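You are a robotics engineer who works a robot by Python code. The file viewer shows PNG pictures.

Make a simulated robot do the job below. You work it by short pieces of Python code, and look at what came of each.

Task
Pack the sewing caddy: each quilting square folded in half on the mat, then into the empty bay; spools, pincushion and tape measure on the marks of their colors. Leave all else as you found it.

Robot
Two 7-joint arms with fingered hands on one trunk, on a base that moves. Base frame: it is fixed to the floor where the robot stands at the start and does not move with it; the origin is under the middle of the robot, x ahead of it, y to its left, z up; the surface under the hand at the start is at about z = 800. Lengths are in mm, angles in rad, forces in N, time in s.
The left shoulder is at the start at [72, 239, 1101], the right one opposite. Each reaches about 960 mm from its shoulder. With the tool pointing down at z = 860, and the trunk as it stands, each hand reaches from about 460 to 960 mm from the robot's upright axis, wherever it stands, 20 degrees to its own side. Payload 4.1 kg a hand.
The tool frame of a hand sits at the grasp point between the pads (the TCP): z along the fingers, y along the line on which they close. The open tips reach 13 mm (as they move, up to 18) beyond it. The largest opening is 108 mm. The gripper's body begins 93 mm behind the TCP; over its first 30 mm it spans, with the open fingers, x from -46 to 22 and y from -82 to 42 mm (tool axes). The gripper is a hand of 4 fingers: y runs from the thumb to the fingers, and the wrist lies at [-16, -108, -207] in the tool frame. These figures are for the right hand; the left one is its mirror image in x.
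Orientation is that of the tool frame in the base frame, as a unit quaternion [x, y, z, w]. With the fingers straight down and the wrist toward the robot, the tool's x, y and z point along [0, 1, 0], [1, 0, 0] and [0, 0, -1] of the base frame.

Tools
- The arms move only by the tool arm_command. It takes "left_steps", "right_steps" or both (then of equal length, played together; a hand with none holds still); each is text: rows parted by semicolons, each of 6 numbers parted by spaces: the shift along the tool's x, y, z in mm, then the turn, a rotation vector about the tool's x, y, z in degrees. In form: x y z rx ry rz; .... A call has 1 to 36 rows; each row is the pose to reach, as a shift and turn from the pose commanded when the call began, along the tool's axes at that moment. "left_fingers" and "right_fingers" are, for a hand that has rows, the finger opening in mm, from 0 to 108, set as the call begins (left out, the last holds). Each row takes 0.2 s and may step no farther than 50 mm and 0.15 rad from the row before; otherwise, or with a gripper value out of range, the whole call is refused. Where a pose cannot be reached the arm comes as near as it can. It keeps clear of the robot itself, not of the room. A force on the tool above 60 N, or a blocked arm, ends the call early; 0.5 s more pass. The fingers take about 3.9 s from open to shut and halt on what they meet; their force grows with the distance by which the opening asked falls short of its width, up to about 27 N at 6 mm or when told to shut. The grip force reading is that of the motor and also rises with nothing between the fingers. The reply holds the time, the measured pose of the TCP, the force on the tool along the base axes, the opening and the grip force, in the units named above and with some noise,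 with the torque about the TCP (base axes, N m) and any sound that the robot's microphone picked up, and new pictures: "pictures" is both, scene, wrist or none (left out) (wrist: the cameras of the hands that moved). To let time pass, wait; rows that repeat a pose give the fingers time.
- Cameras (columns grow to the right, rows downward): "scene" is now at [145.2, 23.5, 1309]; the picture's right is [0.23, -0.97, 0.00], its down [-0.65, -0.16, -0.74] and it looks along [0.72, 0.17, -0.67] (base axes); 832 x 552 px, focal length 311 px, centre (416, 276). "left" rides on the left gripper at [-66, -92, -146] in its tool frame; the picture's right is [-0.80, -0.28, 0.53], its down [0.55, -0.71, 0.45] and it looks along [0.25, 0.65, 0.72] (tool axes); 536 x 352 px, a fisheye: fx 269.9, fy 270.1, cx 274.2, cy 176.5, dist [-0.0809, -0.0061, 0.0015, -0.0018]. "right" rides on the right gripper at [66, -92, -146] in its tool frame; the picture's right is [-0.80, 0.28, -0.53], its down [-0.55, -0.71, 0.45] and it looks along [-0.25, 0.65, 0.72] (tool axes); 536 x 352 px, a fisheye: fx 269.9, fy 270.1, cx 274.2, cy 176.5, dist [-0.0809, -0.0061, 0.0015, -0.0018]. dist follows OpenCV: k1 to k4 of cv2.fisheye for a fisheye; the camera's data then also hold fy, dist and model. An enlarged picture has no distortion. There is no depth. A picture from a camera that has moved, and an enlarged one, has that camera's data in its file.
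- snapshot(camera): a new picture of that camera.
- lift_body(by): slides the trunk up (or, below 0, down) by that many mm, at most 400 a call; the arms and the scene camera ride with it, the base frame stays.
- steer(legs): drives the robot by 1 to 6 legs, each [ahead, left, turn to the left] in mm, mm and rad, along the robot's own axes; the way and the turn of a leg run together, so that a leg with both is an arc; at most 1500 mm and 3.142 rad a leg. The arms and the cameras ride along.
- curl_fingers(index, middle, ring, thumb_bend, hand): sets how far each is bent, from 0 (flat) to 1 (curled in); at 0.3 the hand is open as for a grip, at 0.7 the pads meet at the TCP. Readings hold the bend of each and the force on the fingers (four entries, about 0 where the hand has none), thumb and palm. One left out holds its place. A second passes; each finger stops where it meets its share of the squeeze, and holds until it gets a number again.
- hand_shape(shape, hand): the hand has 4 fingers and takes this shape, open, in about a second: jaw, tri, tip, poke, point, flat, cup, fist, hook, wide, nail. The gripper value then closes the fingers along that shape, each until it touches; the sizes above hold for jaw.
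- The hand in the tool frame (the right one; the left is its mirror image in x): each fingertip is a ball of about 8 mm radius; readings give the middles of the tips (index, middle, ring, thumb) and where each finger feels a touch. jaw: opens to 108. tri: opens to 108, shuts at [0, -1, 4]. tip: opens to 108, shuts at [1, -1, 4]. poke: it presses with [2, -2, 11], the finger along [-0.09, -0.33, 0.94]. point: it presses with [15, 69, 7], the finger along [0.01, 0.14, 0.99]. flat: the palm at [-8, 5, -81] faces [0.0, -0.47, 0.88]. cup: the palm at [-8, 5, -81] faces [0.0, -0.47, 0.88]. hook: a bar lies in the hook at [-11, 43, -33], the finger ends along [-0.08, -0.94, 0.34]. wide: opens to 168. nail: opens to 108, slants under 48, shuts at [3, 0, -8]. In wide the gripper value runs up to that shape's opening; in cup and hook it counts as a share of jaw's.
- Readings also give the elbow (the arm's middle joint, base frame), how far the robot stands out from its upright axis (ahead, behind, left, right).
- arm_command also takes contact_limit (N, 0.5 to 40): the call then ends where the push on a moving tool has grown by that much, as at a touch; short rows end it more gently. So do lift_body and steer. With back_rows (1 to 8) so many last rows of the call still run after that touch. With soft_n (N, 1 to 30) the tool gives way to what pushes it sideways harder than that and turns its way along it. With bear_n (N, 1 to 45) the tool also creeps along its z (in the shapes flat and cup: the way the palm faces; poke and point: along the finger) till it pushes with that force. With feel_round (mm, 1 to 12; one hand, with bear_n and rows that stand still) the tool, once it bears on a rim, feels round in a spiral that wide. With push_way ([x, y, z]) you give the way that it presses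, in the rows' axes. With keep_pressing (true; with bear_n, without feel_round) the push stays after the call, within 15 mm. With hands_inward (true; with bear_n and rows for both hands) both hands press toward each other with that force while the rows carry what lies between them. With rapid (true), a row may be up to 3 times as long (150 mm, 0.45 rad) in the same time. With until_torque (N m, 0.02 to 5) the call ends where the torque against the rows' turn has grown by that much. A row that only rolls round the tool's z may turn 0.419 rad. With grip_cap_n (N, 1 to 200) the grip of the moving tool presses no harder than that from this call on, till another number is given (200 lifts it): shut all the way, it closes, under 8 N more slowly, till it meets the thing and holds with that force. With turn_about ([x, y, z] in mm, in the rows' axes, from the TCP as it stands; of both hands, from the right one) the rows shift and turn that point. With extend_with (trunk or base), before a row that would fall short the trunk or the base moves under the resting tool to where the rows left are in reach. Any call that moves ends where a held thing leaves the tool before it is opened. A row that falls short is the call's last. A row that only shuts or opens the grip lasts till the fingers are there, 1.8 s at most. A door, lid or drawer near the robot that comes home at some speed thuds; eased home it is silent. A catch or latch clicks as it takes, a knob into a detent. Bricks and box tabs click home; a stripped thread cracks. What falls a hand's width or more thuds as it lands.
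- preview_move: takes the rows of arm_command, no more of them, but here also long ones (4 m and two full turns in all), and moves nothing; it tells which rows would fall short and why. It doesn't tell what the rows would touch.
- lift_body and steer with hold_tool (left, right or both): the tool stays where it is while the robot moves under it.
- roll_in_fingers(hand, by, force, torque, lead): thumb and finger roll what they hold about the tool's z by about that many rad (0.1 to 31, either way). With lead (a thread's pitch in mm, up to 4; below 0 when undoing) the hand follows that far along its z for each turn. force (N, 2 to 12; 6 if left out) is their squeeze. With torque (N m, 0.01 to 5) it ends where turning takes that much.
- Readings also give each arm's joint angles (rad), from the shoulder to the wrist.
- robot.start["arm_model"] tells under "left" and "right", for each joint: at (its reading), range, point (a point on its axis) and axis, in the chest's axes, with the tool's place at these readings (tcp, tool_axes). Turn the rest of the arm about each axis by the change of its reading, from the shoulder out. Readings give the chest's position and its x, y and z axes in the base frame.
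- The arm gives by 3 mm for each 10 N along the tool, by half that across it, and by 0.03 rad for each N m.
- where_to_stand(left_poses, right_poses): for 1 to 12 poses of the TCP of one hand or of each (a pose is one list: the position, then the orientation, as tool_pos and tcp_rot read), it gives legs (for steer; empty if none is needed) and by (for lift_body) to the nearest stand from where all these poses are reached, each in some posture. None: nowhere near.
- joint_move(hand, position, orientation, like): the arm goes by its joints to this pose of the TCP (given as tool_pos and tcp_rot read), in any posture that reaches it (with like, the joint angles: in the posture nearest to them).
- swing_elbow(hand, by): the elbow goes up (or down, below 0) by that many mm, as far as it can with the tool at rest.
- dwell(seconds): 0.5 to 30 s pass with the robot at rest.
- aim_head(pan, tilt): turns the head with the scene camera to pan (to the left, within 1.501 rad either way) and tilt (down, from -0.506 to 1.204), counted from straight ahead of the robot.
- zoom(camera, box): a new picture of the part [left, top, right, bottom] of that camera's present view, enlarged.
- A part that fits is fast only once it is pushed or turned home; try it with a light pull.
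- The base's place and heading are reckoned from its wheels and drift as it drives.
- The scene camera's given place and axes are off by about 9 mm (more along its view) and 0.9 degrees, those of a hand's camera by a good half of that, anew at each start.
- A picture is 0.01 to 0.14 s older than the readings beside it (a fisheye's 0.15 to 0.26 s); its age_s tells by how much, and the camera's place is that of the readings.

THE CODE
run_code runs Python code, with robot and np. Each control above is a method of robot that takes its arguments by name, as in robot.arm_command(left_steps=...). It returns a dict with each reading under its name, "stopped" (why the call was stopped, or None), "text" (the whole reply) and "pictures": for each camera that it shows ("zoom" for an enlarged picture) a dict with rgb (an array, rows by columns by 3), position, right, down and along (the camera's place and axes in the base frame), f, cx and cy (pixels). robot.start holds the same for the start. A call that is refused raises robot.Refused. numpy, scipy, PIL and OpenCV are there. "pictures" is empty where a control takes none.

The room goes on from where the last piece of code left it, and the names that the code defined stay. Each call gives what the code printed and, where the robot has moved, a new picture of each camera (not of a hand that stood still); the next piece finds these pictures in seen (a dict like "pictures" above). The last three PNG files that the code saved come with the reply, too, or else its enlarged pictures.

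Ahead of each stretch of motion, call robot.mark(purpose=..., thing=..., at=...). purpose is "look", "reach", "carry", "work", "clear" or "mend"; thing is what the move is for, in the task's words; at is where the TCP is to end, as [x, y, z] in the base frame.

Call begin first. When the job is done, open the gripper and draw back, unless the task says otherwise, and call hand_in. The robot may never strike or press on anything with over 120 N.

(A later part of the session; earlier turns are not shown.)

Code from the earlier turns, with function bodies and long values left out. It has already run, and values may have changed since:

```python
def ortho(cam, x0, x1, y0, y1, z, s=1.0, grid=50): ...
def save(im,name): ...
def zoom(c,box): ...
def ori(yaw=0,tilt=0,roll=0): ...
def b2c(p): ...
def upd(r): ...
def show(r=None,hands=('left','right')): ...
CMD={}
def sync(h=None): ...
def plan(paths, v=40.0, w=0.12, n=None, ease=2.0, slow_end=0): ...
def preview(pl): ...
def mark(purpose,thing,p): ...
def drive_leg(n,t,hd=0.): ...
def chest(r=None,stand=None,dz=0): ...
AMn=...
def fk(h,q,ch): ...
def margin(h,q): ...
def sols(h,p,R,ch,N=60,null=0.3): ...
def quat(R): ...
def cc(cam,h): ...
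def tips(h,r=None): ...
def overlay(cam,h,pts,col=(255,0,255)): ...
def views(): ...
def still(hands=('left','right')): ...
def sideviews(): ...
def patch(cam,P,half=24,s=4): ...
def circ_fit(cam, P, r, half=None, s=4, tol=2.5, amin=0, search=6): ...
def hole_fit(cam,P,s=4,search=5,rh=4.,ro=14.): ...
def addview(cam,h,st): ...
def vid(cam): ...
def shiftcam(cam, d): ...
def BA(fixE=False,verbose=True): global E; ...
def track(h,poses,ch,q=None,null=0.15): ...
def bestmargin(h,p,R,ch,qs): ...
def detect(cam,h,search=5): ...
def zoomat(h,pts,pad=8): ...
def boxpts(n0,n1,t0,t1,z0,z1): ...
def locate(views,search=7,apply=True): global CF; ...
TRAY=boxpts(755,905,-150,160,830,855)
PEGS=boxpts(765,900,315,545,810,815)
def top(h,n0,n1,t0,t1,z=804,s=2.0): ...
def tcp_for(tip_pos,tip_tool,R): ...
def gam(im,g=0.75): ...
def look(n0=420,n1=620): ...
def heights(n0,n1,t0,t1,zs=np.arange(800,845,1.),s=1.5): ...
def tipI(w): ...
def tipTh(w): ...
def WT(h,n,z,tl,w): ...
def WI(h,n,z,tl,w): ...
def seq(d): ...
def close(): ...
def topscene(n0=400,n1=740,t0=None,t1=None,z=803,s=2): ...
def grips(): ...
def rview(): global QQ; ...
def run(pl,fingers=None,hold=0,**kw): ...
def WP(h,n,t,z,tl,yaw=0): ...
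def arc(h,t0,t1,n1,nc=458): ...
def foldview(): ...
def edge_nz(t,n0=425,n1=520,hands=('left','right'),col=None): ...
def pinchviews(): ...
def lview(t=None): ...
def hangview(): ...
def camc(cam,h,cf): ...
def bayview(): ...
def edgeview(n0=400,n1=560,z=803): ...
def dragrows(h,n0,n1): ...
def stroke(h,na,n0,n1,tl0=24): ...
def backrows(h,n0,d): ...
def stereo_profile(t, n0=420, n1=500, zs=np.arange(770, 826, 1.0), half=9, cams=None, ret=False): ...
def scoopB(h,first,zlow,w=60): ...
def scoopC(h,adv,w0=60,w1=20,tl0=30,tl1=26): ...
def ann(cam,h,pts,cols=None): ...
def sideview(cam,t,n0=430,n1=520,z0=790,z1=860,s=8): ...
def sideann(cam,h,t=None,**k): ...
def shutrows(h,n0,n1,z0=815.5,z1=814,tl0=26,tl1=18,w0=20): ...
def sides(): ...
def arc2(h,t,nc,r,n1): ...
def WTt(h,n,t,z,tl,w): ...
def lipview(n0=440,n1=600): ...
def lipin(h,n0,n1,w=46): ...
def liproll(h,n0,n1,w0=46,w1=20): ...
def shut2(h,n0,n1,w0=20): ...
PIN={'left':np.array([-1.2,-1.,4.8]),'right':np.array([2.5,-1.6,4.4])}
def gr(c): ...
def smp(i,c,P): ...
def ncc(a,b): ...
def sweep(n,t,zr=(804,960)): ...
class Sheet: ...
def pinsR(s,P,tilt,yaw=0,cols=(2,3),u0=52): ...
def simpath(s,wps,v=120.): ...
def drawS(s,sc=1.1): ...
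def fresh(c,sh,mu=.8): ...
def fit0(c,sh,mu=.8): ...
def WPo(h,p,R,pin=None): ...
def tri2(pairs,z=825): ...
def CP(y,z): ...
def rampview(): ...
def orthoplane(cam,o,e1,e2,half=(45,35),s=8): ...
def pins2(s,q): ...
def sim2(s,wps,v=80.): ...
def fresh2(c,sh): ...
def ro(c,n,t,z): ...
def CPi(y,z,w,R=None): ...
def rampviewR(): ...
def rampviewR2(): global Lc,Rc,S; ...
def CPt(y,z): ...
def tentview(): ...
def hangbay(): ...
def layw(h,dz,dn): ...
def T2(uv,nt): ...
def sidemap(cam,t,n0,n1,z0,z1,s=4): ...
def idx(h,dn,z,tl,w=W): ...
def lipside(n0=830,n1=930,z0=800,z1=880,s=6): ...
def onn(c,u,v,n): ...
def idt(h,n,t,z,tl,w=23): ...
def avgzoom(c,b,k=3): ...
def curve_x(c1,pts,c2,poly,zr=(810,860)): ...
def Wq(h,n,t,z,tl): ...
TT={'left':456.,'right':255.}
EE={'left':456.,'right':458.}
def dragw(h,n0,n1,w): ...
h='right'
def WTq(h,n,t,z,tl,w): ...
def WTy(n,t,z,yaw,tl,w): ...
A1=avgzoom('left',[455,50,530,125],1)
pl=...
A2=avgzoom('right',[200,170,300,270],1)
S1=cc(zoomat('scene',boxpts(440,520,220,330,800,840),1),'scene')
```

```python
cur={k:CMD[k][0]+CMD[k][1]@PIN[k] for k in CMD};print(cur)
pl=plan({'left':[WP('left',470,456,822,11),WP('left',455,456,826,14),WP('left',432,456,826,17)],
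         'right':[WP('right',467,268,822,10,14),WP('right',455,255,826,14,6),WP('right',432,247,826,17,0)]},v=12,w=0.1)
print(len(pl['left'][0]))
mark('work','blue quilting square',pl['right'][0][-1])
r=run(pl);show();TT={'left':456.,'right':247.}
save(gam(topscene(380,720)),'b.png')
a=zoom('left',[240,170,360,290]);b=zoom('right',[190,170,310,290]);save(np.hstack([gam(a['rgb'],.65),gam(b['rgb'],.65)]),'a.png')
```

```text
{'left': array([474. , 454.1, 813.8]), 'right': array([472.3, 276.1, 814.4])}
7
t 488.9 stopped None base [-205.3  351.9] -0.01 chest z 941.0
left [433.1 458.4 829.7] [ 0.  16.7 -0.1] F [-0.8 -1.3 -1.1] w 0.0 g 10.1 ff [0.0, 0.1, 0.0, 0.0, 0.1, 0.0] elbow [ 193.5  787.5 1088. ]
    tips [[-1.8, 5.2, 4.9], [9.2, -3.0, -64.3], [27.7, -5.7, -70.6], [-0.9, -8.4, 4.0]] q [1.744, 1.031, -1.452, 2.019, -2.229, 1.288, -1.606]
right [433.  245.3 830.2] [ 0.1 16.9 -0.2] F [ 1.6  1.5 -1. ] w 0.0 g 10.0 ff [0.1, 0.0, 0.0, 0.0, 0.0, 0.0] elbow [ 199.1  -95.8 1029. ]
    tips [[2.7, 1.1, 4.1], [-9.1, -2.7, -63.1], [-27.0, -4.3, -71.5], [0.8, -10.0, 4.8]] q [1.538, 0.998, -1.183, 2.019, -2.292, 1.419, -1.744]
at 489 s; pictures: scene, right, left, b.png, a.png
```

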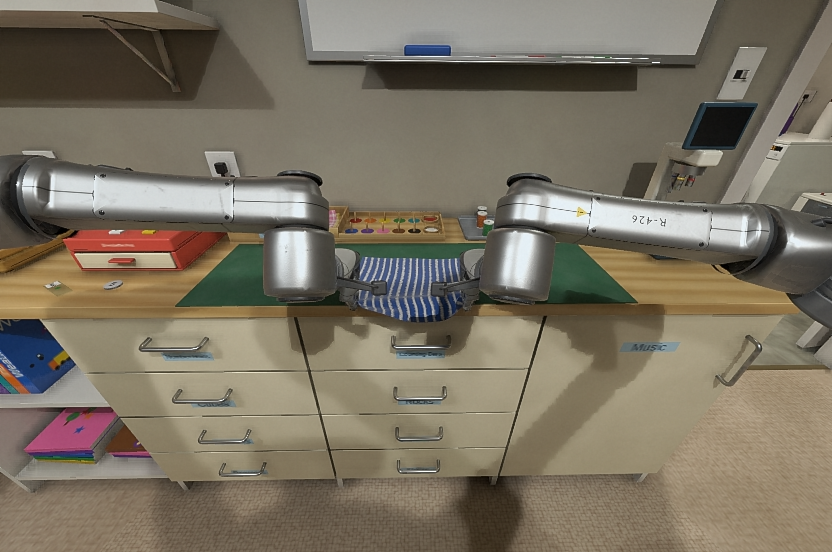

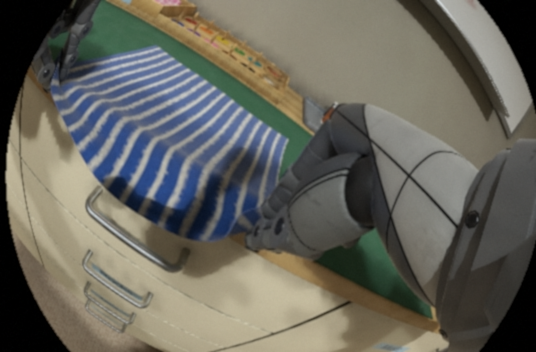

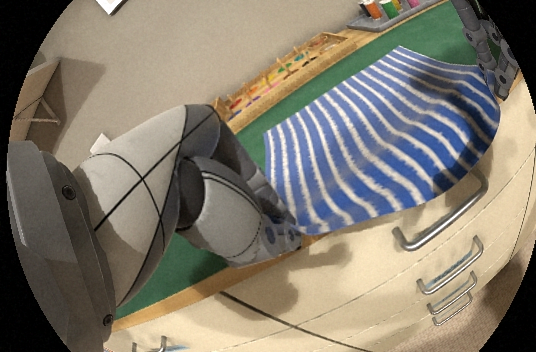

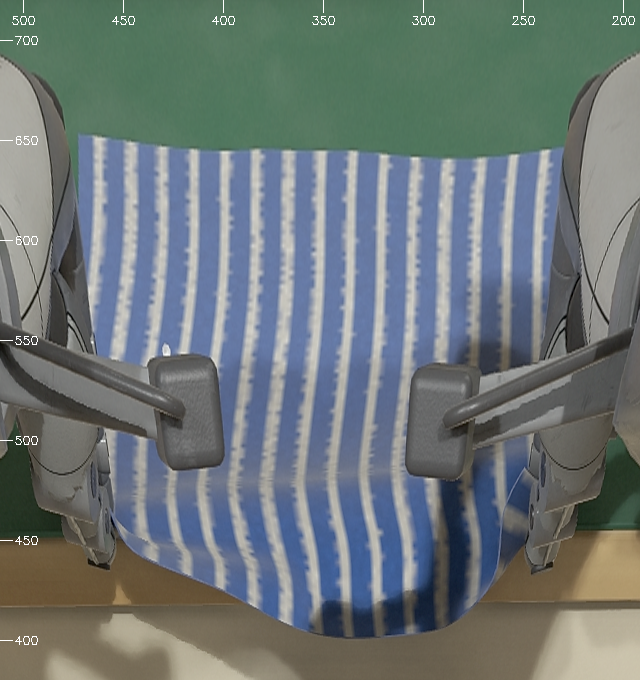

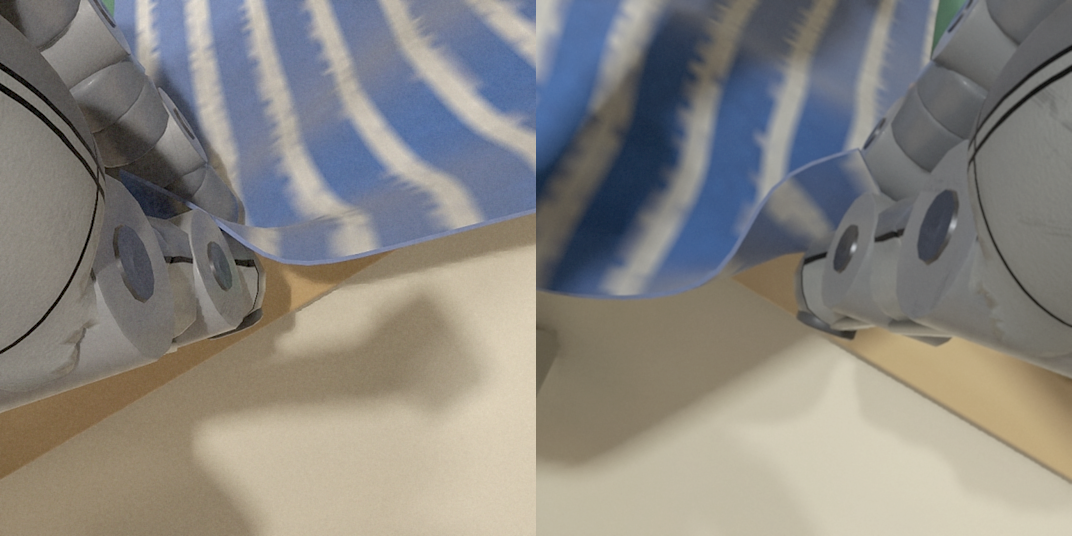

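```python
tf={'left':449.,'right':230.};pn={'left':354.,'right':360.};rr={'left':108.,'right':102.};n1={'left':558.,'right':553.}
p1=plan({k:[WP(k,(432+pn[k])/2,(TT[k]+tf[k])/2,826,18),WP(k,pn[k],tf[k],826,18)] for k in TT},v=16)
save_cmd=dict(CMD)
for k in TT: CMD[k]=(np.array(p1[k][0][-1]),p1[k][1][-1])
p2=plan({k:arc2(k,tf[k],EE[k]-2,rr[k],n1[k]) for k in TT},v=24,slow_end=3)
CMD.update(save_cmd)
pl={k:(list(p1[k][0])+list(p2[k][0]),list(p1[k][1])+list(p2[k][1])) for k in TT}
print(len(pl['left'][0]));print(np.round([p+R@PIN['left'] for p,R in zip(*pl['left'])]).tolist())
pv=preview(pl);print(pv)
if 'every row' in pv:
    mark('work','blue quilting square',pl['right'][0][-1])
    r=run(pl);show();TT=dict(tf)
    save(gam(topscene(420,640,s=2.5)),'b.png')
    save(np.vstack([gam(ortho(cc(robot.snapshot(camera=k)['pictures'][k],k),430,630,190,510,805,2)) for k in('left','right')]),'a.png')
```

```text
23
[[428.0, 456.0, 826.0], [416.0, 455.0, 826.0], [401.0, 453.0, 826.0], [385.0, 452.0, 826.0], [370.0, 450.0, 826.0], [358.0, 449.0, 826.0], [354.0, 449.0, 826.0], [355.0, 449.0, 832.0], [359.0, 449.0, 849.0], [369.0, 449.0, 870.0], [385.0, 449.0, 887.0], [404.0, 449.0, 900.0], [426.0, 449.0, 906.0], [449.0, 449.0, 909.0], [473.0, 449.0, 910.0], [495.0, 449.0, 904.0], [515.0, 449.0, 892.0], [530.0, 449.0, 875.0], [540.0, 449.0, 857.0], [548.0, 449.0, 842.0], [554.0, 449.0, 832.0], [557.0, 449.0, 826.0], [558.0, 449.0, 824.0]]
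every row is in reach
left fingertips at the last pose, as now bent (base frame): [[365.0, 621.0, 821.0], [367.0, 633.0, 890.0], [360.0, 651.0, 897.0], [353.0, 617.0, 825.0]]
right fingertips at the last pose, as now bent (base frame): [[438.0, 414.0, 824.0], [451.0, 407.0, 891.0], [458.0, 391.0, 899.0], [428.0, 409.0, 826.0]]
t 494.6 stopped None base [-205.3  351.9] -0.01 chest z 940.5
left [560.7 450.1 827.3] [ -0.2 -12.   -0.1] F [-1.7 -3.1  0.4] w 0.0 g 9.8 ff [0.1, 0.1, 0.0, 0.1, 0.0, 0.0] elbow [ 250.8  693.8 1045. ]
    tips [[-1.8, 5.2, 4.9], [9.2, -3.0, -64.3], [27.7, -5.7, -70.6], [-0.9, -8.4, 4.0]] q [1.679, 0.73, -1.389, 1.035, -1.63, 1.288, -2.456]
right [555.8 228.6 828.9] [  0.3 -12.1   0.1] F [0.  4.1 1.3] w 0.0 g 10.0 ff [0.0, 0.1, 0.0, 0.0, 0.0, 0.0] elbow [ 245.6  -11.  1014. ]
    tips [[2.7, 1.6, 4.2], [-9.1, -2.7, -63.1], [-27.0, -4.3, -71.5], [1.2, -9.5, 5.2]] q [1.571, 0.742, -1.162, 1.065, -1.785, 1.395, -2.501]
at 495 s; pictures: scene, right, left, b.png, a.png
```

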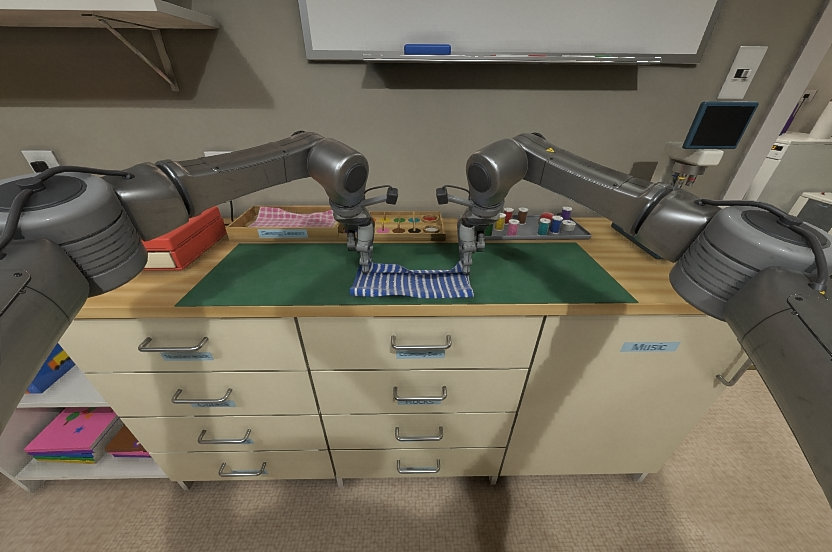

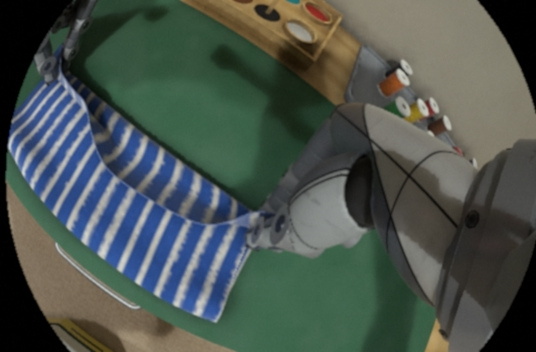

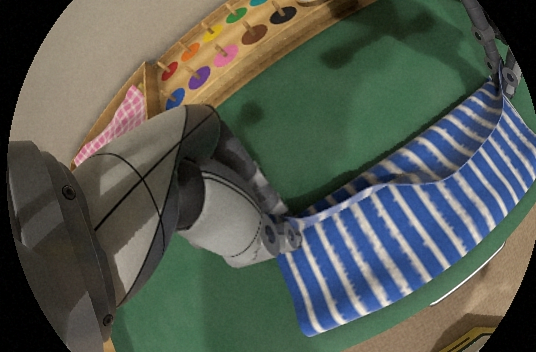

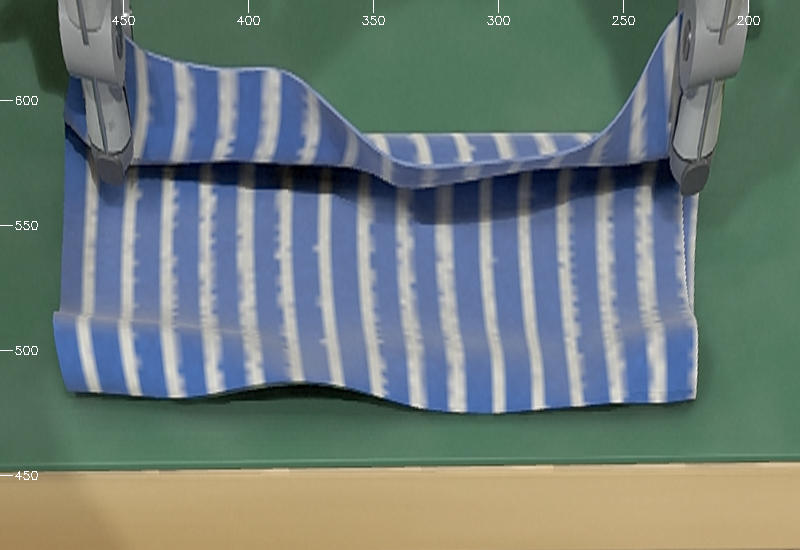

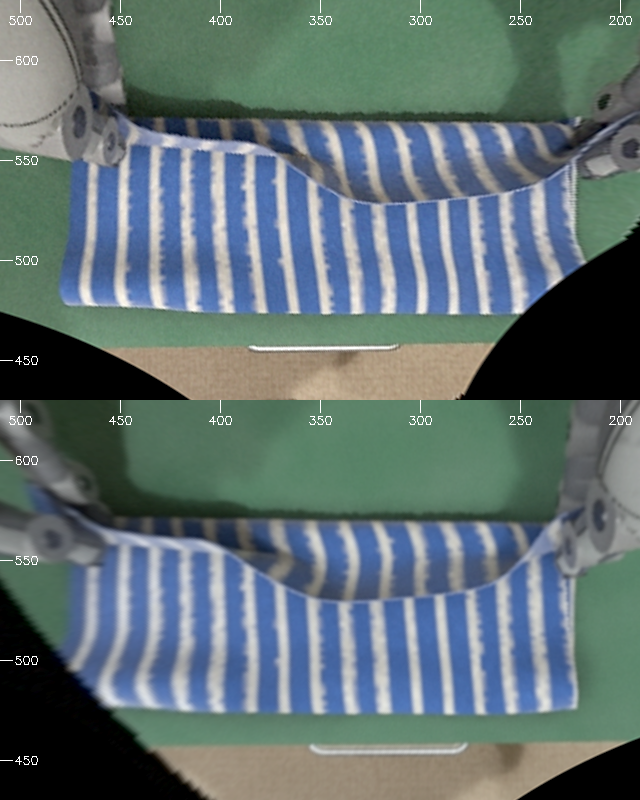

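```python
ZA=cc(zoom('left',[430,40,536,200]),'left');ZB=cc(zoom('right',[10,40,150,180]),'right')
save(np.hstack([gam(ZA['rgb'],.6),gam(ZB['rgb'],.6)]),'a.png')
ZC=cc(zoom('right',[150,160,320,330]),'right');ZD=cc(zoom('left',[250,170,420,340]),'left')
save(np.hstack([gam(ZD['rgb'],.6),gam(ZC['rgb'],.6)]),'b.png')
ZS=cc(zoom('scene',[340,245,485,305]),'scene');save(gam(ZS['rgb']),'c.png')
```

```text
at 495 s; pictures: a.png, b.png, c.png
```

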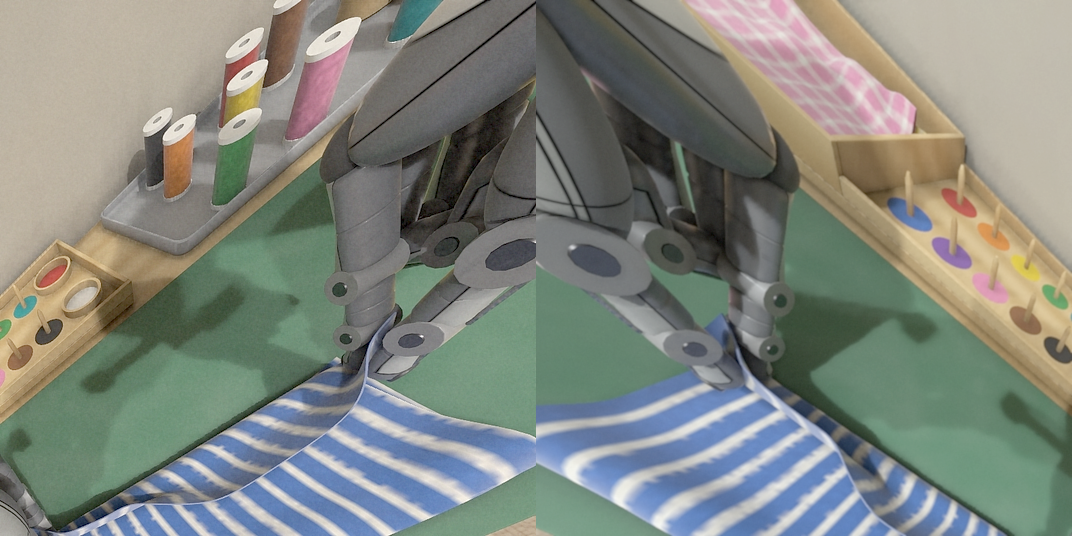

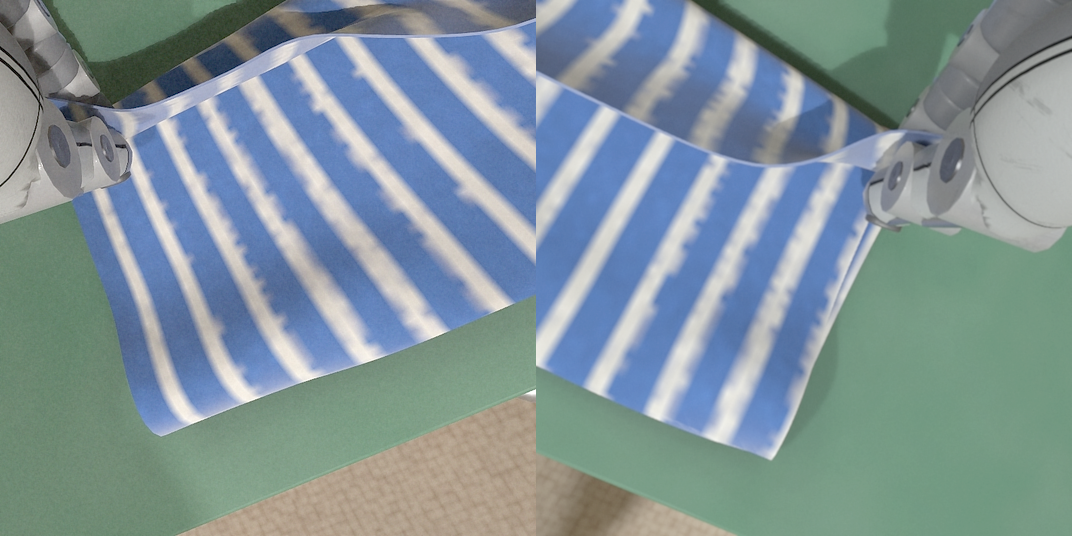

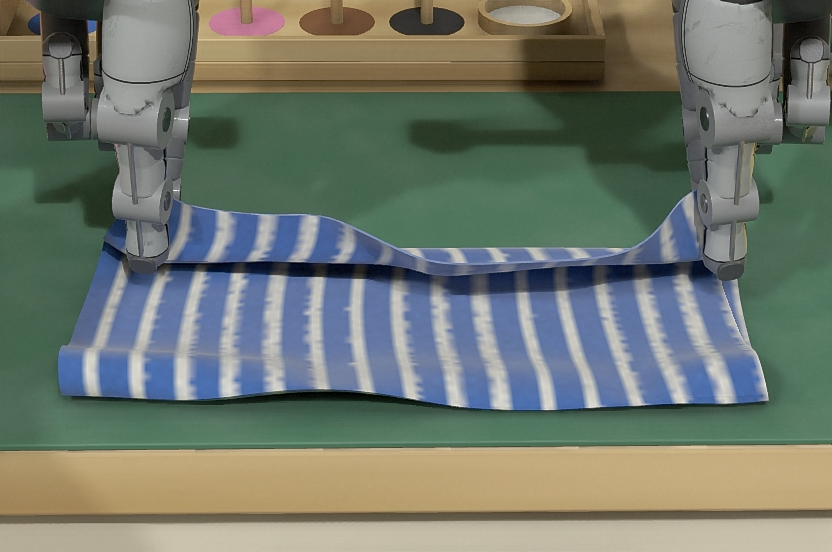

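```python
P=[(553,848,-8),(540,890,-3),(536,935,0),(552,980,2),(585,1022,3),(625,1050,3),(655,1054,3),(662,1051,3),(652,1044,3),(630,1028,4),(598,1000,5),(550,953,8),(495,903,11),(440,860,14),(400,834,17)]
pn={'left':368.,'right':374.}
pl=plan({k:[WP(k,n,TT[k]+(1.5 if k=='right' else 0),z,tl) for n,z,tl in P]+[WP(k,pn[k],TT[k]+(1.5 if k=='right' else 0),826,18)] for k in TT},v=26,slow_end=2)
print(len(pl['left'][0]));print(np.round([p+R@PIN['left'] for p,R in zip(*pl['left'])]).tolist())
pv=preview(pl);print(pv)
```

```text
30
[[557.0, 449.0, 830.0], [553.0, 449.0, 848.0], [545.0, 449.0, 872.0], [539.0, 449.0, 896.0], [536.0, 449.0, 921.0], [537.0, 449.0, 946.0], [547.0, 449.0, 969.0], [559.0, 449.0, 991.0], [574.0, 449.0, 1011.0], [592.0, 449.0, 1029.0], [612.0, 449.0, 1044.0], [636.0, 449.0, 1052.0], [661.0, 449.0, 1052.0], [643.0, 449.0, 1038.0], [623.0, 449.0, 1023.0], [604.0, 449.0, 1006.0], [586.0, 449.0, 989.0], [568.0, 449.0, 971.0], [550.0, 449.0, 953.0], [532.0, 449.0, 936.0], [513.0, 449.0, 919.0], [495.0, 449.0, 903.0], [475.0, 449.0, 887.0], [455.0, 449.0, 871.0], [435.0, 449.0, 856.0], [415.0, 449.0, 842.0], [395.0, 449.0, 832.0], [380.0, 449.0, 828.0], [371.0, 449.0, 826.0], [368.0, 449.0, 826.0]]
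left hand would fall short: row 13 (row 13: joint 7 at its end (1 is at the shoulder); short by 9.0 mm and 0.0 rad; another posture of the arm reaches the last pose; with extend_with the robot looks for a place from which the rows are in reach)
right hand would fall short: row 13 (row 13: joint 7 at its end (1 is at the shoulder); short by 9.0 mm and 0.0 rad; another posture of the arm reaches the last pose; with extend_with the robot looks for a place from which the rows are in reach)
left fingertips at the last pose, as now bent (base frame): [[189.0, 551.0, 827.0], [158.0, 550.0, 890.0], [147.0, 566.0, 896.0], [176.0, 546.0, 824.0]]
right fingertips at the last pose, as now bent (base frame): [[271.0, 349.0, 827.0], [252.0, 329.0, 889.0], [255.0, 311.0, 897.0], [262.0, 344.0, 823.0]]
at 495 s; pictures: scene
```

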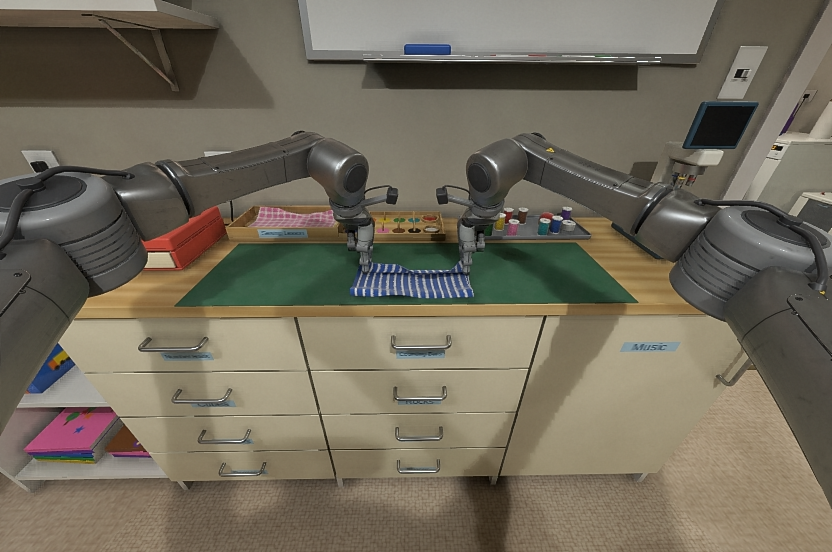

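```python
TT['right']=231.
P=[(553,848,-8),(540,890,-2),(536,935,3),(552,980,6),(585,1022,9),(620,1048,11),(648,1053,12)]
pl=plan({k:[WP(k,n,TT[k],z,tl) for n,z,tl in P] for k in TT},v=26,slow_end=2)
pv=preview(pl);print(pv)
if 'every row' in pv:
    mark('mend','blue quilting square',pl['right'][0][-1])
    r=run(pl);show()
    save(gam(zoom('scene',[325,150,495,270])['rgb']),'c.png')
```

```text
every row is in reach
left fingertips at the last pose, as now bent (base frame): [[449.0, 654.0, 1053.0], [425.0, 656.0, 1119.0], [415.0, 673.0, 1125.0], [436.0, 650.0, 1051.0]]
right fingertips at the last pose, as now bent (base frame): [[526.0, 450.0, 1054.0], [512.0, 433.0, 1119.0], [516.0, 415.0, 1126.0], [516.0, 445.0, 1051.0]]
t 498.6 stopped None base [-205.3  351.9] -0.01 chest z 940.5
left [ 650.8  450.9 1057.1] [ 0.1 11.7  0.2] F [-2.  -2.5 -0.8] w 0.0 g 9.8 ff [0.0, 0.0, 0.0, 0.0, 0.1, 0.0] elbow [ 232.8  637.4 1133. ]
    tips [[-1.8, 5.2, 4.9], [9.2, -3.0, -64.3], [27.7, -5.7, -70.6], [-0.9, -8.4, 4.0]] q [1.936, 0.651, -1.304, 0.668, -1.747, 1.196, -2.658]
right [ 649.7  229.8 1057.9] [ 0.3 12.  -0.1] F [-0.7  2.  -0.9] w 0.0 g 10.1 ff [0.1, 0.1, 0.0, 0.0, 0.0, 0.0] elbow [ 234.1   49.5 1115. ]
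    tips [[2.5, 0.7, 3.2], [-9.1, -2.7, -63.1], [-27.0, -4.3, -71.5], [1.2, -9.5, 5.2]] q [1.864, 0.663, -1.094, 0.695, -1.901, 1.25, -2.709]
at 499 s; pictures: scene, right, left, c.png
```

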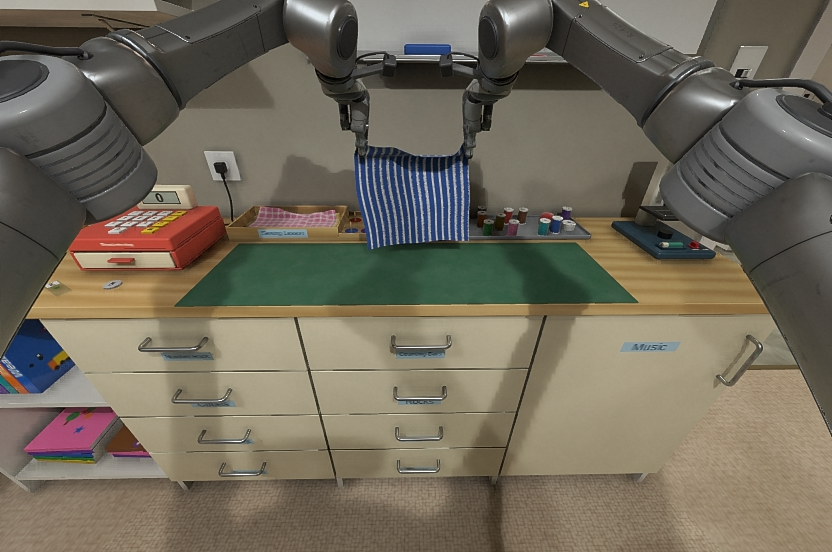

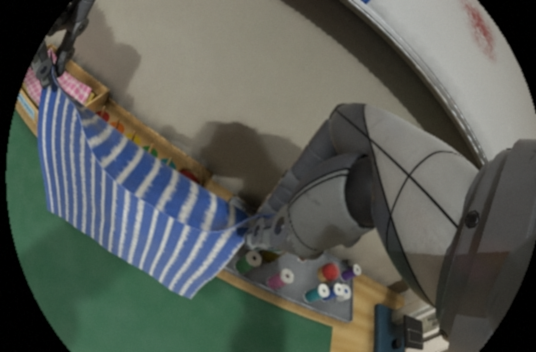

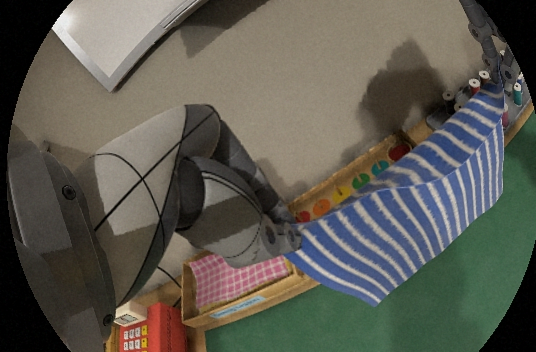

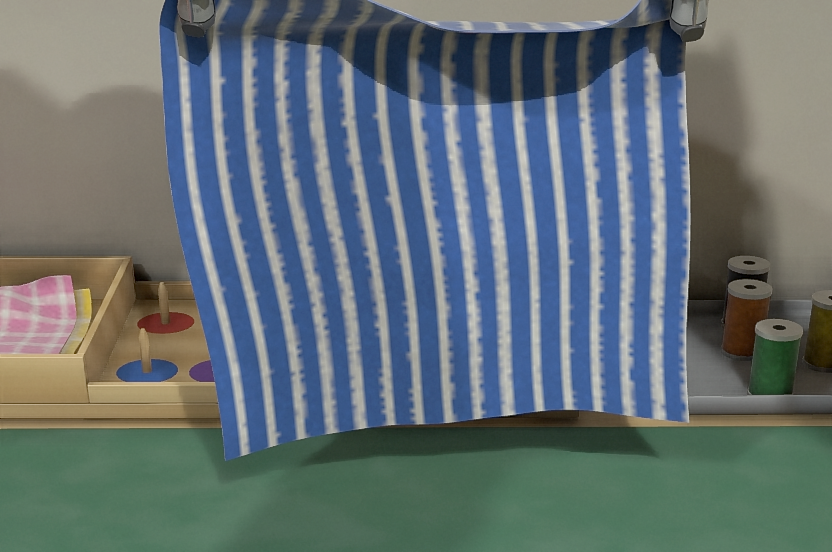

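```python
print(AMn['left']['rg'].round(2).tolist())
for sn in(-205,-160,-120,-80):
  for dz in(0,60,120,200):
    ch=chest(stand=(sn,340),dz=dz);s='stand %d dz %d: '%(sn,dz)
    for tl in(-25,-35,-45):
        o=track('left',[WP('left',450,449,890,0),WP('left',545,449,835,tl)],ch)[-1]
        s+=' | tl%d e%.3f m%.2f q4 %.2f q6 %.2f q7 %.2f'%(tl,o[1],o[3],o[0][3],o[0][5],o[0][6])
    o=track('left',[WP('left',368,449,826,18),WT('left',445,780,30,60)],ch)
    print(s,' pull',o[0][1],o[0][3],'scoop',o[1][1],o[1][3])
```

```text
[[-1.15, 2.97], [-0.4, 2.57], [-2.57, 2.57], [0.03, 2.51], [-2.86, 2.86], [-2.01, 2.01], [-3.0, 3.0]]
stand -205 dz 0:  | tl-25 e0.000 m0.30 q4 0.72 q6 1.45 q7 -2.70 | tl-35 e0.000 m0.06 q4 0.27 q6 1.64 q7 -2.94 | tl-45 e0.221 m0.00 q4 0.03 q6 1.81 q7 -3.00  pull 0.0 0.3 scoop 0.0 0.27
stand -205 dz 60:  | tl-25 e0.000 m0.34 q4 0.77 q6 1.37 q7 -2.66 | tl-35 e0.000 m0.11 q4 0.38 q6 1.55 q7 -2.89 | tl-45 e0.121 m0.00 q4 0.03 q6 1.73 q7 -3.00  pull 0.0 0.28 scoop 0.0 0.14
stand -205 dz 120:  | tl-25 e0.000 m0.36 q4 0.78 q6 1.29 q7 -2.65 | tl-35 e0.000 m0.13 q4 0.39 q6 1.48 q7 -2.88 | tl-45 e0.111 m0.03 q4 0.33 q6 1.49 q7 -2.97  pull 0.0 0.29 scoop 0.0 0.02
stand -205 dz 200:  | tl-25 e0.000 m0.35 q4 0.73 q6 1.20 q7 -2.65 | tl-35 e0.000 m0.08 q4 0.30 q6 1.38 q7 -2.92 | tl-45 e0.382 m0.05 q4 0.33 q6 1.44 q7 -2.95  pull 0.0 0.14 scoop 0.039 0.0
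stand -160 dz 0:  | tl-25 e0.000 m0.47 q4 1.01 q6 1.42 q7 -2.53 | tl-35 e0.000 m0.31 q4 0.75 q6 1.58 q7 -2.69 | tl-45 e0.000 m0.12 q4 0.38 q6 1.77 q7 -2.89  pull 0.0 0.17 scoop 0.0 0.27
stand -160 dz 60:  | tl-25 e0.000 m0.50 q4 1.05 q6 1.34 q7 -2.50 | tl-35 e0.000 m0.34 q4 0.80 q6 1.50 q7 -2.66 | tl-45 e0.000 m0.15 q4 0.45 q6 1.68 q7 -2.85  pull 0.0 0.15 scoop 0.0 0.14
stand -160 dz 120:  | tl-25 e0.000 m0.52 q4 1.05 q6 1.27 q7 -2.48 | tl-35 e0.000 m0.36 q4 0.81 q6 1.43 q7 -2.65 | tl-45 e0.000 m0.16 q4 0.46 q6 1.61 q7 -2.85  pull 0.0 0.16 scoop 0.0 0.02
stand -160 dz 200:  | tl-25 e0.000 m0.53 q4 1.02 q6 1.17 q7 -2.47 | tl-35 e0.000 m0.34 q4 0.76 q6 1.34 q7 -2.66 | tl-45 e0.000 m0.11 q4 0.36 q6 1.52 q7 -2.90  pull 0.0 0.13 scoop 0.024 0.0
stand -120 dz 0:  | tl-25 e0.000 m0.59 q4 1.21 q6 1.40 q7 -2.41 | tl-35 e0.000 m0.46 q4 1.01 q6 1.54 q7 -2.55 | tl-45 e0.000 m0.32 q4 0.77 q6 1.69 q7 -2.68  pull 0.0 0.06 scoop 0.0 0.23
stand -120 dz 60:  | tl-25 e0.000 m0.63 q4 1.25 q6 1.33 q7 -2.38 | tl-35 e0.000 m0.48 q4 1.04 q6 1.46 q7 -2.52 | tl-45 e0.000 m0.34 q4 0.81 q6 1.62 q7 -2.66  pull 0.0 0.04 scoop 0.0 0.15
stand -120 dz 120:  | tl-25 e0.000 m0.65 q4 1.25 q6 1.25 q7 -2.35 | tl-35 e0.000 m0.50 q4 1.05 q6 1.40 q7 -2.51 | tl-45 e0.000 m0.35 q4 0.81 q6 1.55 q7 -2.66  pull 0.0 0.05 scoop 0.0 0.04
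stand -120 dz 200:  | tl-25 e0.000 m0.67 q4 1.22 q6 1.16 q7 -2.33 | tl-35 e0.000 m0.49 q4 1.01 q6 1.31 q7 -2.51 | tl-45 e0.000 m0.32 q4 0.75 q6 1.47 q7 -2.68  pull 0.0 0.12 scoop 0.006 0.0
stand -80 dz 0:  | tl-25 e0.000 m0.62 q4 1.39 q6 1.39 q7 -2.30 | tl-35 e0.000 m0.50 q4 1.21 q6 1.51 q7 -2.43 | tl-45 e0.000 m0.37 q4 1.02 q6 1.64 q7 -2.54  pull 0.069 0.0 scoop 0.0 0.12
stand -80 dz 60:  | tl-25 e0.000 m0.69 q4 1.42 q6 1.31 q7 -2.26 | tl-35 e0.000 m0.57 q4 1.25 q6 1.44 q7 -2.40 | tl-45 e0.000 m0.44 q4 1.05 q6 1.57 q7 -2.52  pull 0.108 0.0 scoop 0.0 0.14
stand -80 dz 120:  | tl-25 e0.000 m0.76 q4 1.43 q6 1.24 q7 -2.23 | tl-35 e0.000 m0.62 q4 1.25 q6 1.37 q7 -2.38 | tl-45 e0.000 m0.48 q4 1.05 q6 1.50 q7 -2.52  pull 0.072 0.0 scoop 0.0 0.09
stand -80 dz 200:  | tl-25 e0.000 m0.79 q4 1.40 q6 1.15 q7 -2.21 | tl-35 e0.000 m0.62 q4 1.21 q6 1.28 q7 -2.38 | tl-45 e0.000 m0.47 q4 1.00 q6 1.42 q7 -2.54  pull 0.0 0.05 scoop 0.0 0.05
at 499 s; pictures: none, as the robot has not moved
```

```python
mark('mend','blue quilting square',[703,230,1058])
r=upd(robot.steer(legs=[drive_leg(-150,352)]));sync();show()
D=locate([(zoomat('scene',PEGS),'scene'),(zoomat('scene',TRAY),'scene')])
cur={k:CMD[k][0]+CMD[k][1]@PIN[k] for k in CMD};print(cur)
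```

```text
t 501.0 stopped None base [-143.9  351.7] 0.003 chest z 940.5
left [ 705.3  459.2 1057.1] [ 0.8 11.8  0.1] F [-2.2 -1.6 -0.2] w 0.0 g 9.6 ff [0.0, 0.0, 0.0, 0.1, 0.1, 0.1] elbow [ 286.6  643.  1133. ]
    tips [[-1.8, 5.2, 4.9], [9.2, -3.0, -64.3], [27.7, -5.7, -70.6], [-0.9, -8.4, 4.0]] q [1.936, 0.654, -1.304, 0.677, -1.749, 1.194, -2.653]
right [ 706.6  237.9 1058.2] [ 0.8 12.1 -0.1] F [ 0.2  3.4 -1.4] w 0.0 g 10.2 ff [0.0, 0.0, 0.0, 0.0, 0.1, 0.1] elbow [ 293.5   52.9 1115. ]
    tips [[2.5, 0.7, 3.2], [-9.1, -2.7, -63.1], [-27.0, -4.3, -71.5], [1.2, -9.5, 5.2]] q [1.864, 0.665, -1.094, 0.698, -1.901, 1.248, -2.707]
scene 2 [-2.6  0.7]
scene 11 [-0.9  1. ]
shift [-1.6  0.5] 0.0019 rms 0.1
{'left': array([ 705.8,  456.6, 1052.4]), 'right': array([ 708. ,  238.9, 1053.1])}
at 502 s; pictures: scene, right, left, 1335_zoom.png, 1337_zoom.png
```

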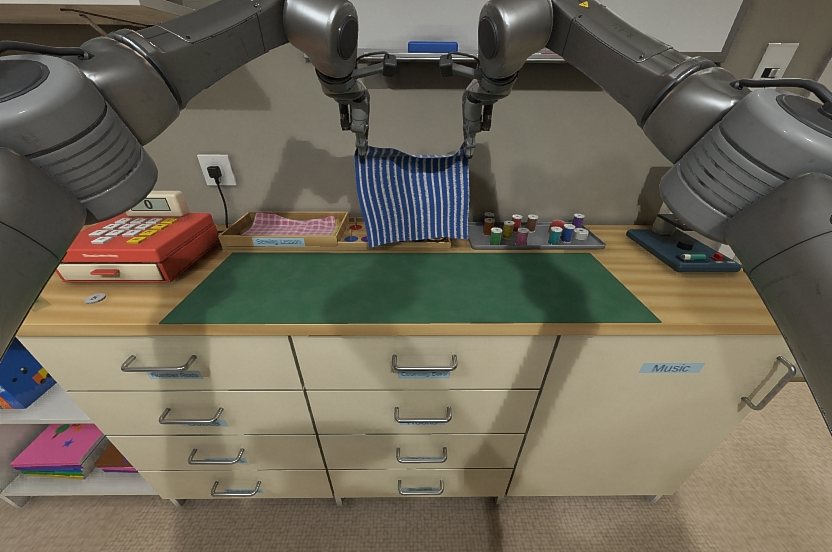

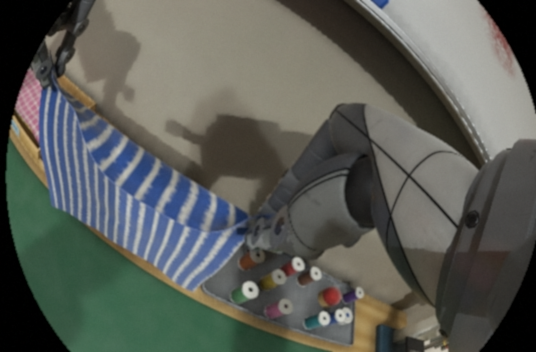

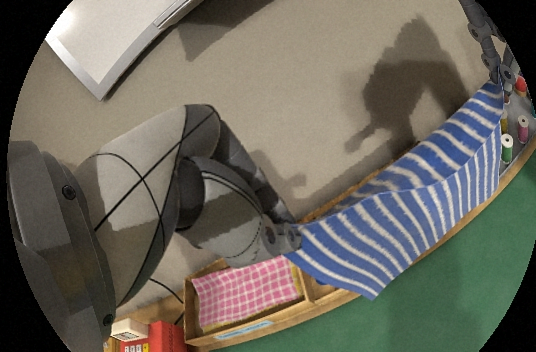

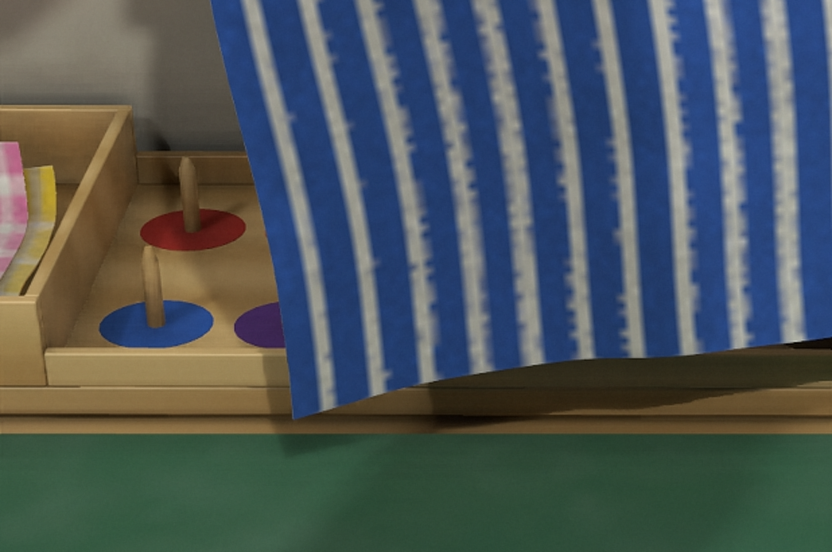

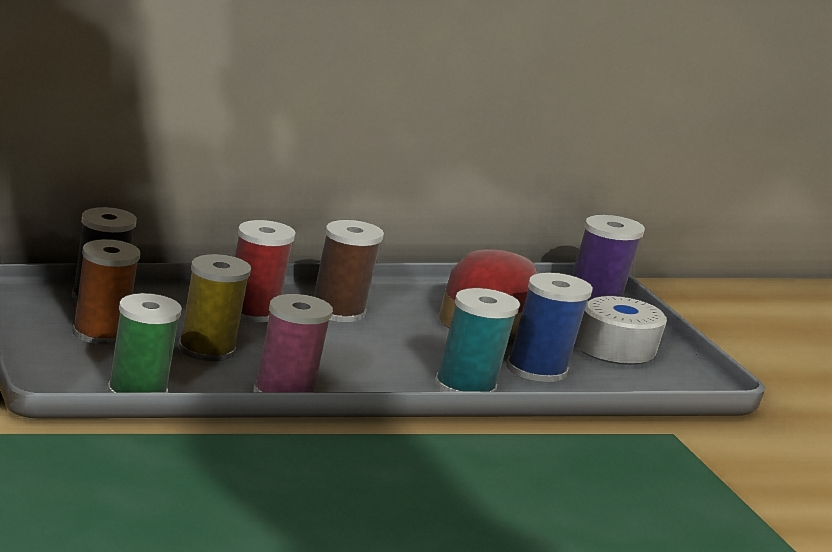

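```python
TT={'left':456.,'right':238.}
P=[(692,1049,12),(660,1027,11),(612,984,10),(552,928,11),(490,879,13),(430,843,16)]
pn={'left':369.,'right':374.}
pl=plan({k:[WP(k,n,TT[k],z,tl) for n,z,tl in P]+[WP(k,pn[k],TT[k],826,18)] for k in TT},v=26,slow_end=3)
pv=preview(pl);print(len(pl['left'][0]),pv)
if 'every row' in pv:
    mark('mend','blue quilting square',pl['right'][0][-1])
    r=run(pl);show()
    save(gam(topscene(380,660,s=2.5)),'b.png')
    save(np.vstack([gam(ortho(cc(robot.snapshot(camera=k)['pictures'][k],k),430,630,190,510,803,2)) for k in('left','right')]),'a.png')
```

```text
20 every row is in reach
left fingertips at the last pose, as now bent (base frame): [[185.0, 557.0, 827.0], [154.0, 557.0, 890.0], [144.0, 573.0, 896.0], [172.0, 553.0, 823.0]]
right fingertips at the last pose, as now bent (base frame): [[265.0, 355.0, 827.0], [247.0, 335.0, 890.0], [250.0, 317.0, 897.0], [257.0, 350.0, 823.0]]
t 508.9 stopped None base [-142.4  352.7] 0.001 chest z 940.3
left [370.2 458.  829.8] [-0.3 18.1  0.2] F [-0.6 -2.2 -0.6] w 0.0 g 9.8 ff [0.0, 0.0, 0.1, 0.0, 0.1, 0.1] elbow [ 244.1  784.7 1107. ]
    tips [[-1.8, 5.2, 4.9], [9.2, -3.0, -64.3], [27.7, -5.7, -70.6], [-0.9, -8.4, 4.0]] q [1.801, 1.03, -1.408, 2.386, -2.211, 1.545, -1.335]
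right [373.3 236.5 830.4] [-0.2 17.9  0.1] F [ 1.1  2.8 -0.2] w 0.0 g 9.7 ff [0.0, 0.0, 0.1, 0.0, 0.0, 0.1] elbow [ 243.6 -104.4 1055. ]
    tips [[2.5, 0.7, 3.2], [-9.1, -2.7, -63.1], [-27.0, -4.3, -71.5], [1.2, -9.5, 5.2]] q [1.604, 1.063, -1.187, 2.395, -2.238, 1.632, -1.471]
at 509 s; pictures: scene, right, left, b.png, a.png
```

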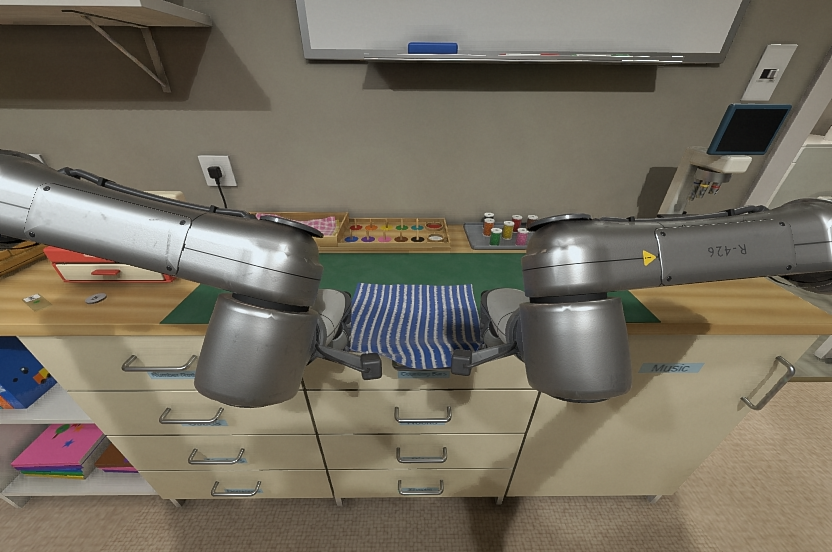

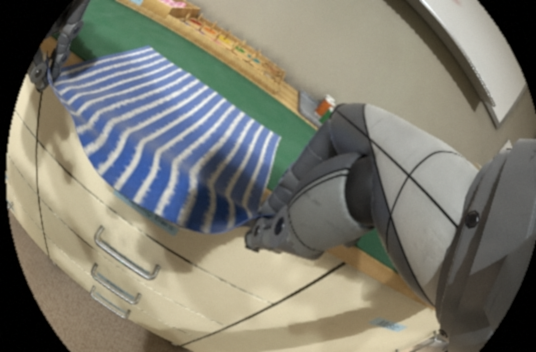

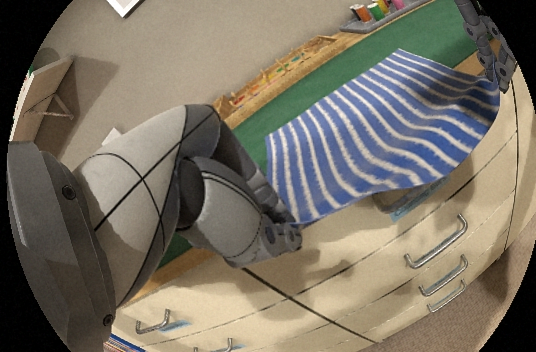

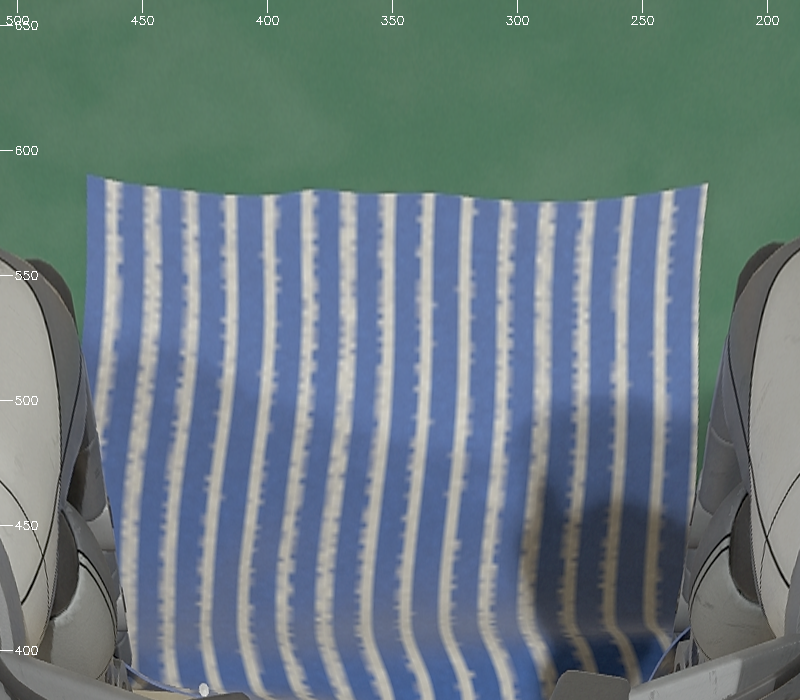

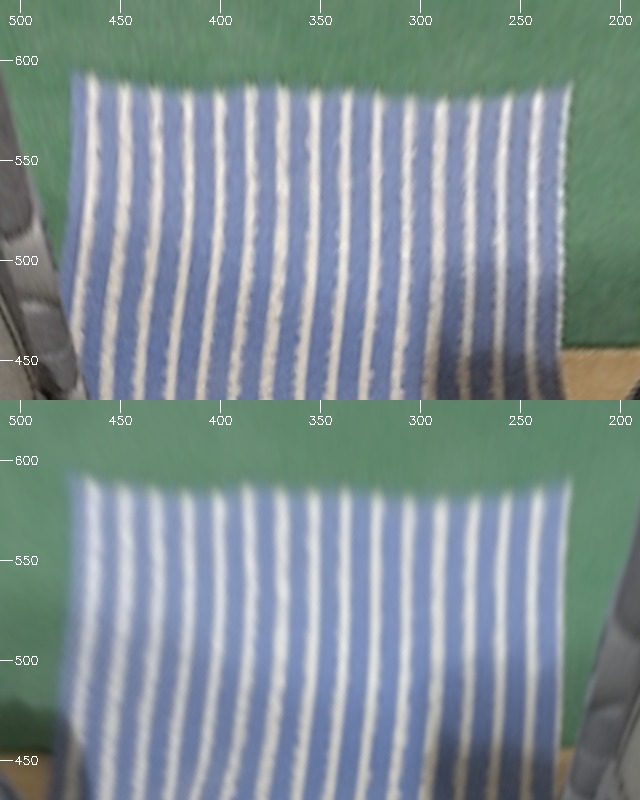

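```python
tf={'left':449.,'right':231.};dn={'left':0,'right':-5}
P=[(374,838,14,.1),(388,859,7,.3),(414,875,-3,.55),(448,882,-15,.8),(484,879,-28,1),(516,866,-39,1),(539,847,-44,1),(553,829,-45,1)]
pl=plan({k:[WP(k,n+dn[k]*max(0,(i-3)/4)+(4 if k=='right' and i<2 else 0),TT[k]+(tf[k]-TT[k])*s,z,tl) for i,(n,z,tl,s) in enumerate(P)] for k in TT},v=20,w=0.1,slow_end=3)
print(np.round([p+R@PIN['left'] for p,R in zip(*pl['left'])]).tolist())
pv=preview(pl);print(len(pl['left'][0]),pv)
if 'every row' in pv:
    mark('work','blue quilting square',pl['right'][0][-1])
    r=run(pl);show();TT=dict(tf)
    ZS=cc(zoom('scene',[330,255,500,335]),'scene');save(gam(ZS['rgb']),'c.png')
    save(np.vstack([gam(ortho(cc(robot.snapshot(camera=k)['pictures'][k],k),430,630,190,510,805,2)) for k in('left','right')]),'a.png')
```

```text
[[370.0, 456.0, 830.0], [376.0, 455.0, 842.0], [387.0, 454.0, 858.0], [400.0, 453.0, 868.0], [414.0, 452.0, 875.0], [430.0, 451.0, 879.0], [445.0, 451.0, 882.0], [460.0, 450.0, 882.0], [475.0, 449.0, 880.0], [490.0, 449.0, 878.0], [505.0, 449.0, 872.0], [521.0, 449.0, 863.0], [534.0, 449.0, 852.0], [543.0, 449.0, 843.0], [549.0, 449.0, 835.0], [552.0, 449.0, 831.0], [553.0, 449.0, 829.0]]
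17 every row is in reach
left fingertips at the last pose, as now bent (base frame): [[357.0, 618.0, 823.0], [393.0, 644.0, 878.0], [389.0, 663.0, 884.0], [348.0, 615.0, 834.0]]
right fingertips at the last pose, as now bent (base frame): [[430.0, 413.0, 828.0], [476.0, 419.0, 878.0], [487.0, 404.0, 885.0], [423.0, 409.0, 834.0]]
t 512.8 stopped None base [-142.4  352.7] 0.001 chest z 940.4
left [558.2 450.7 830.3] [  0.2 -45.    0.5] F [-0.8 -1.6  0.4] w 0.0 g 9.7 ff [0.1, 0.0, 0.0, 0.0, 0.0, 0.1] elbow [ 325.9  612.1 1024. ]
    tips [[-1.8, 5.2, 4.9], [9.2, -3.0, -64.3], [27.7, -5.7, -70.6], [-0.6, -8.3, 2.6]] q [1.691, 0.492, -1.45, 0.511, -1.311, 1.772, -2.78]
right [552.7 229.2 831.6] [ -0.5 -44.8  -0.5] F [-0.   3.1 -1.9] w 0.0 g 10.4 ff [0.1, 0.1, 0.0, 0.0, 0.0, 0.1] elbow [ 323.3   63.  1015. ]
    tips [[2.1, 3.8, 3.5], [-9.1, -2.7, -63.1], [-27.0, -4.3, -71.5], [1.1, -7.8, 5.6]] q [1.632, 0.565, -1.274, 0.606, -1.466, 1.817, -2.754]
at 514 s; pictures: scene, right, left, c.png, a.png
```

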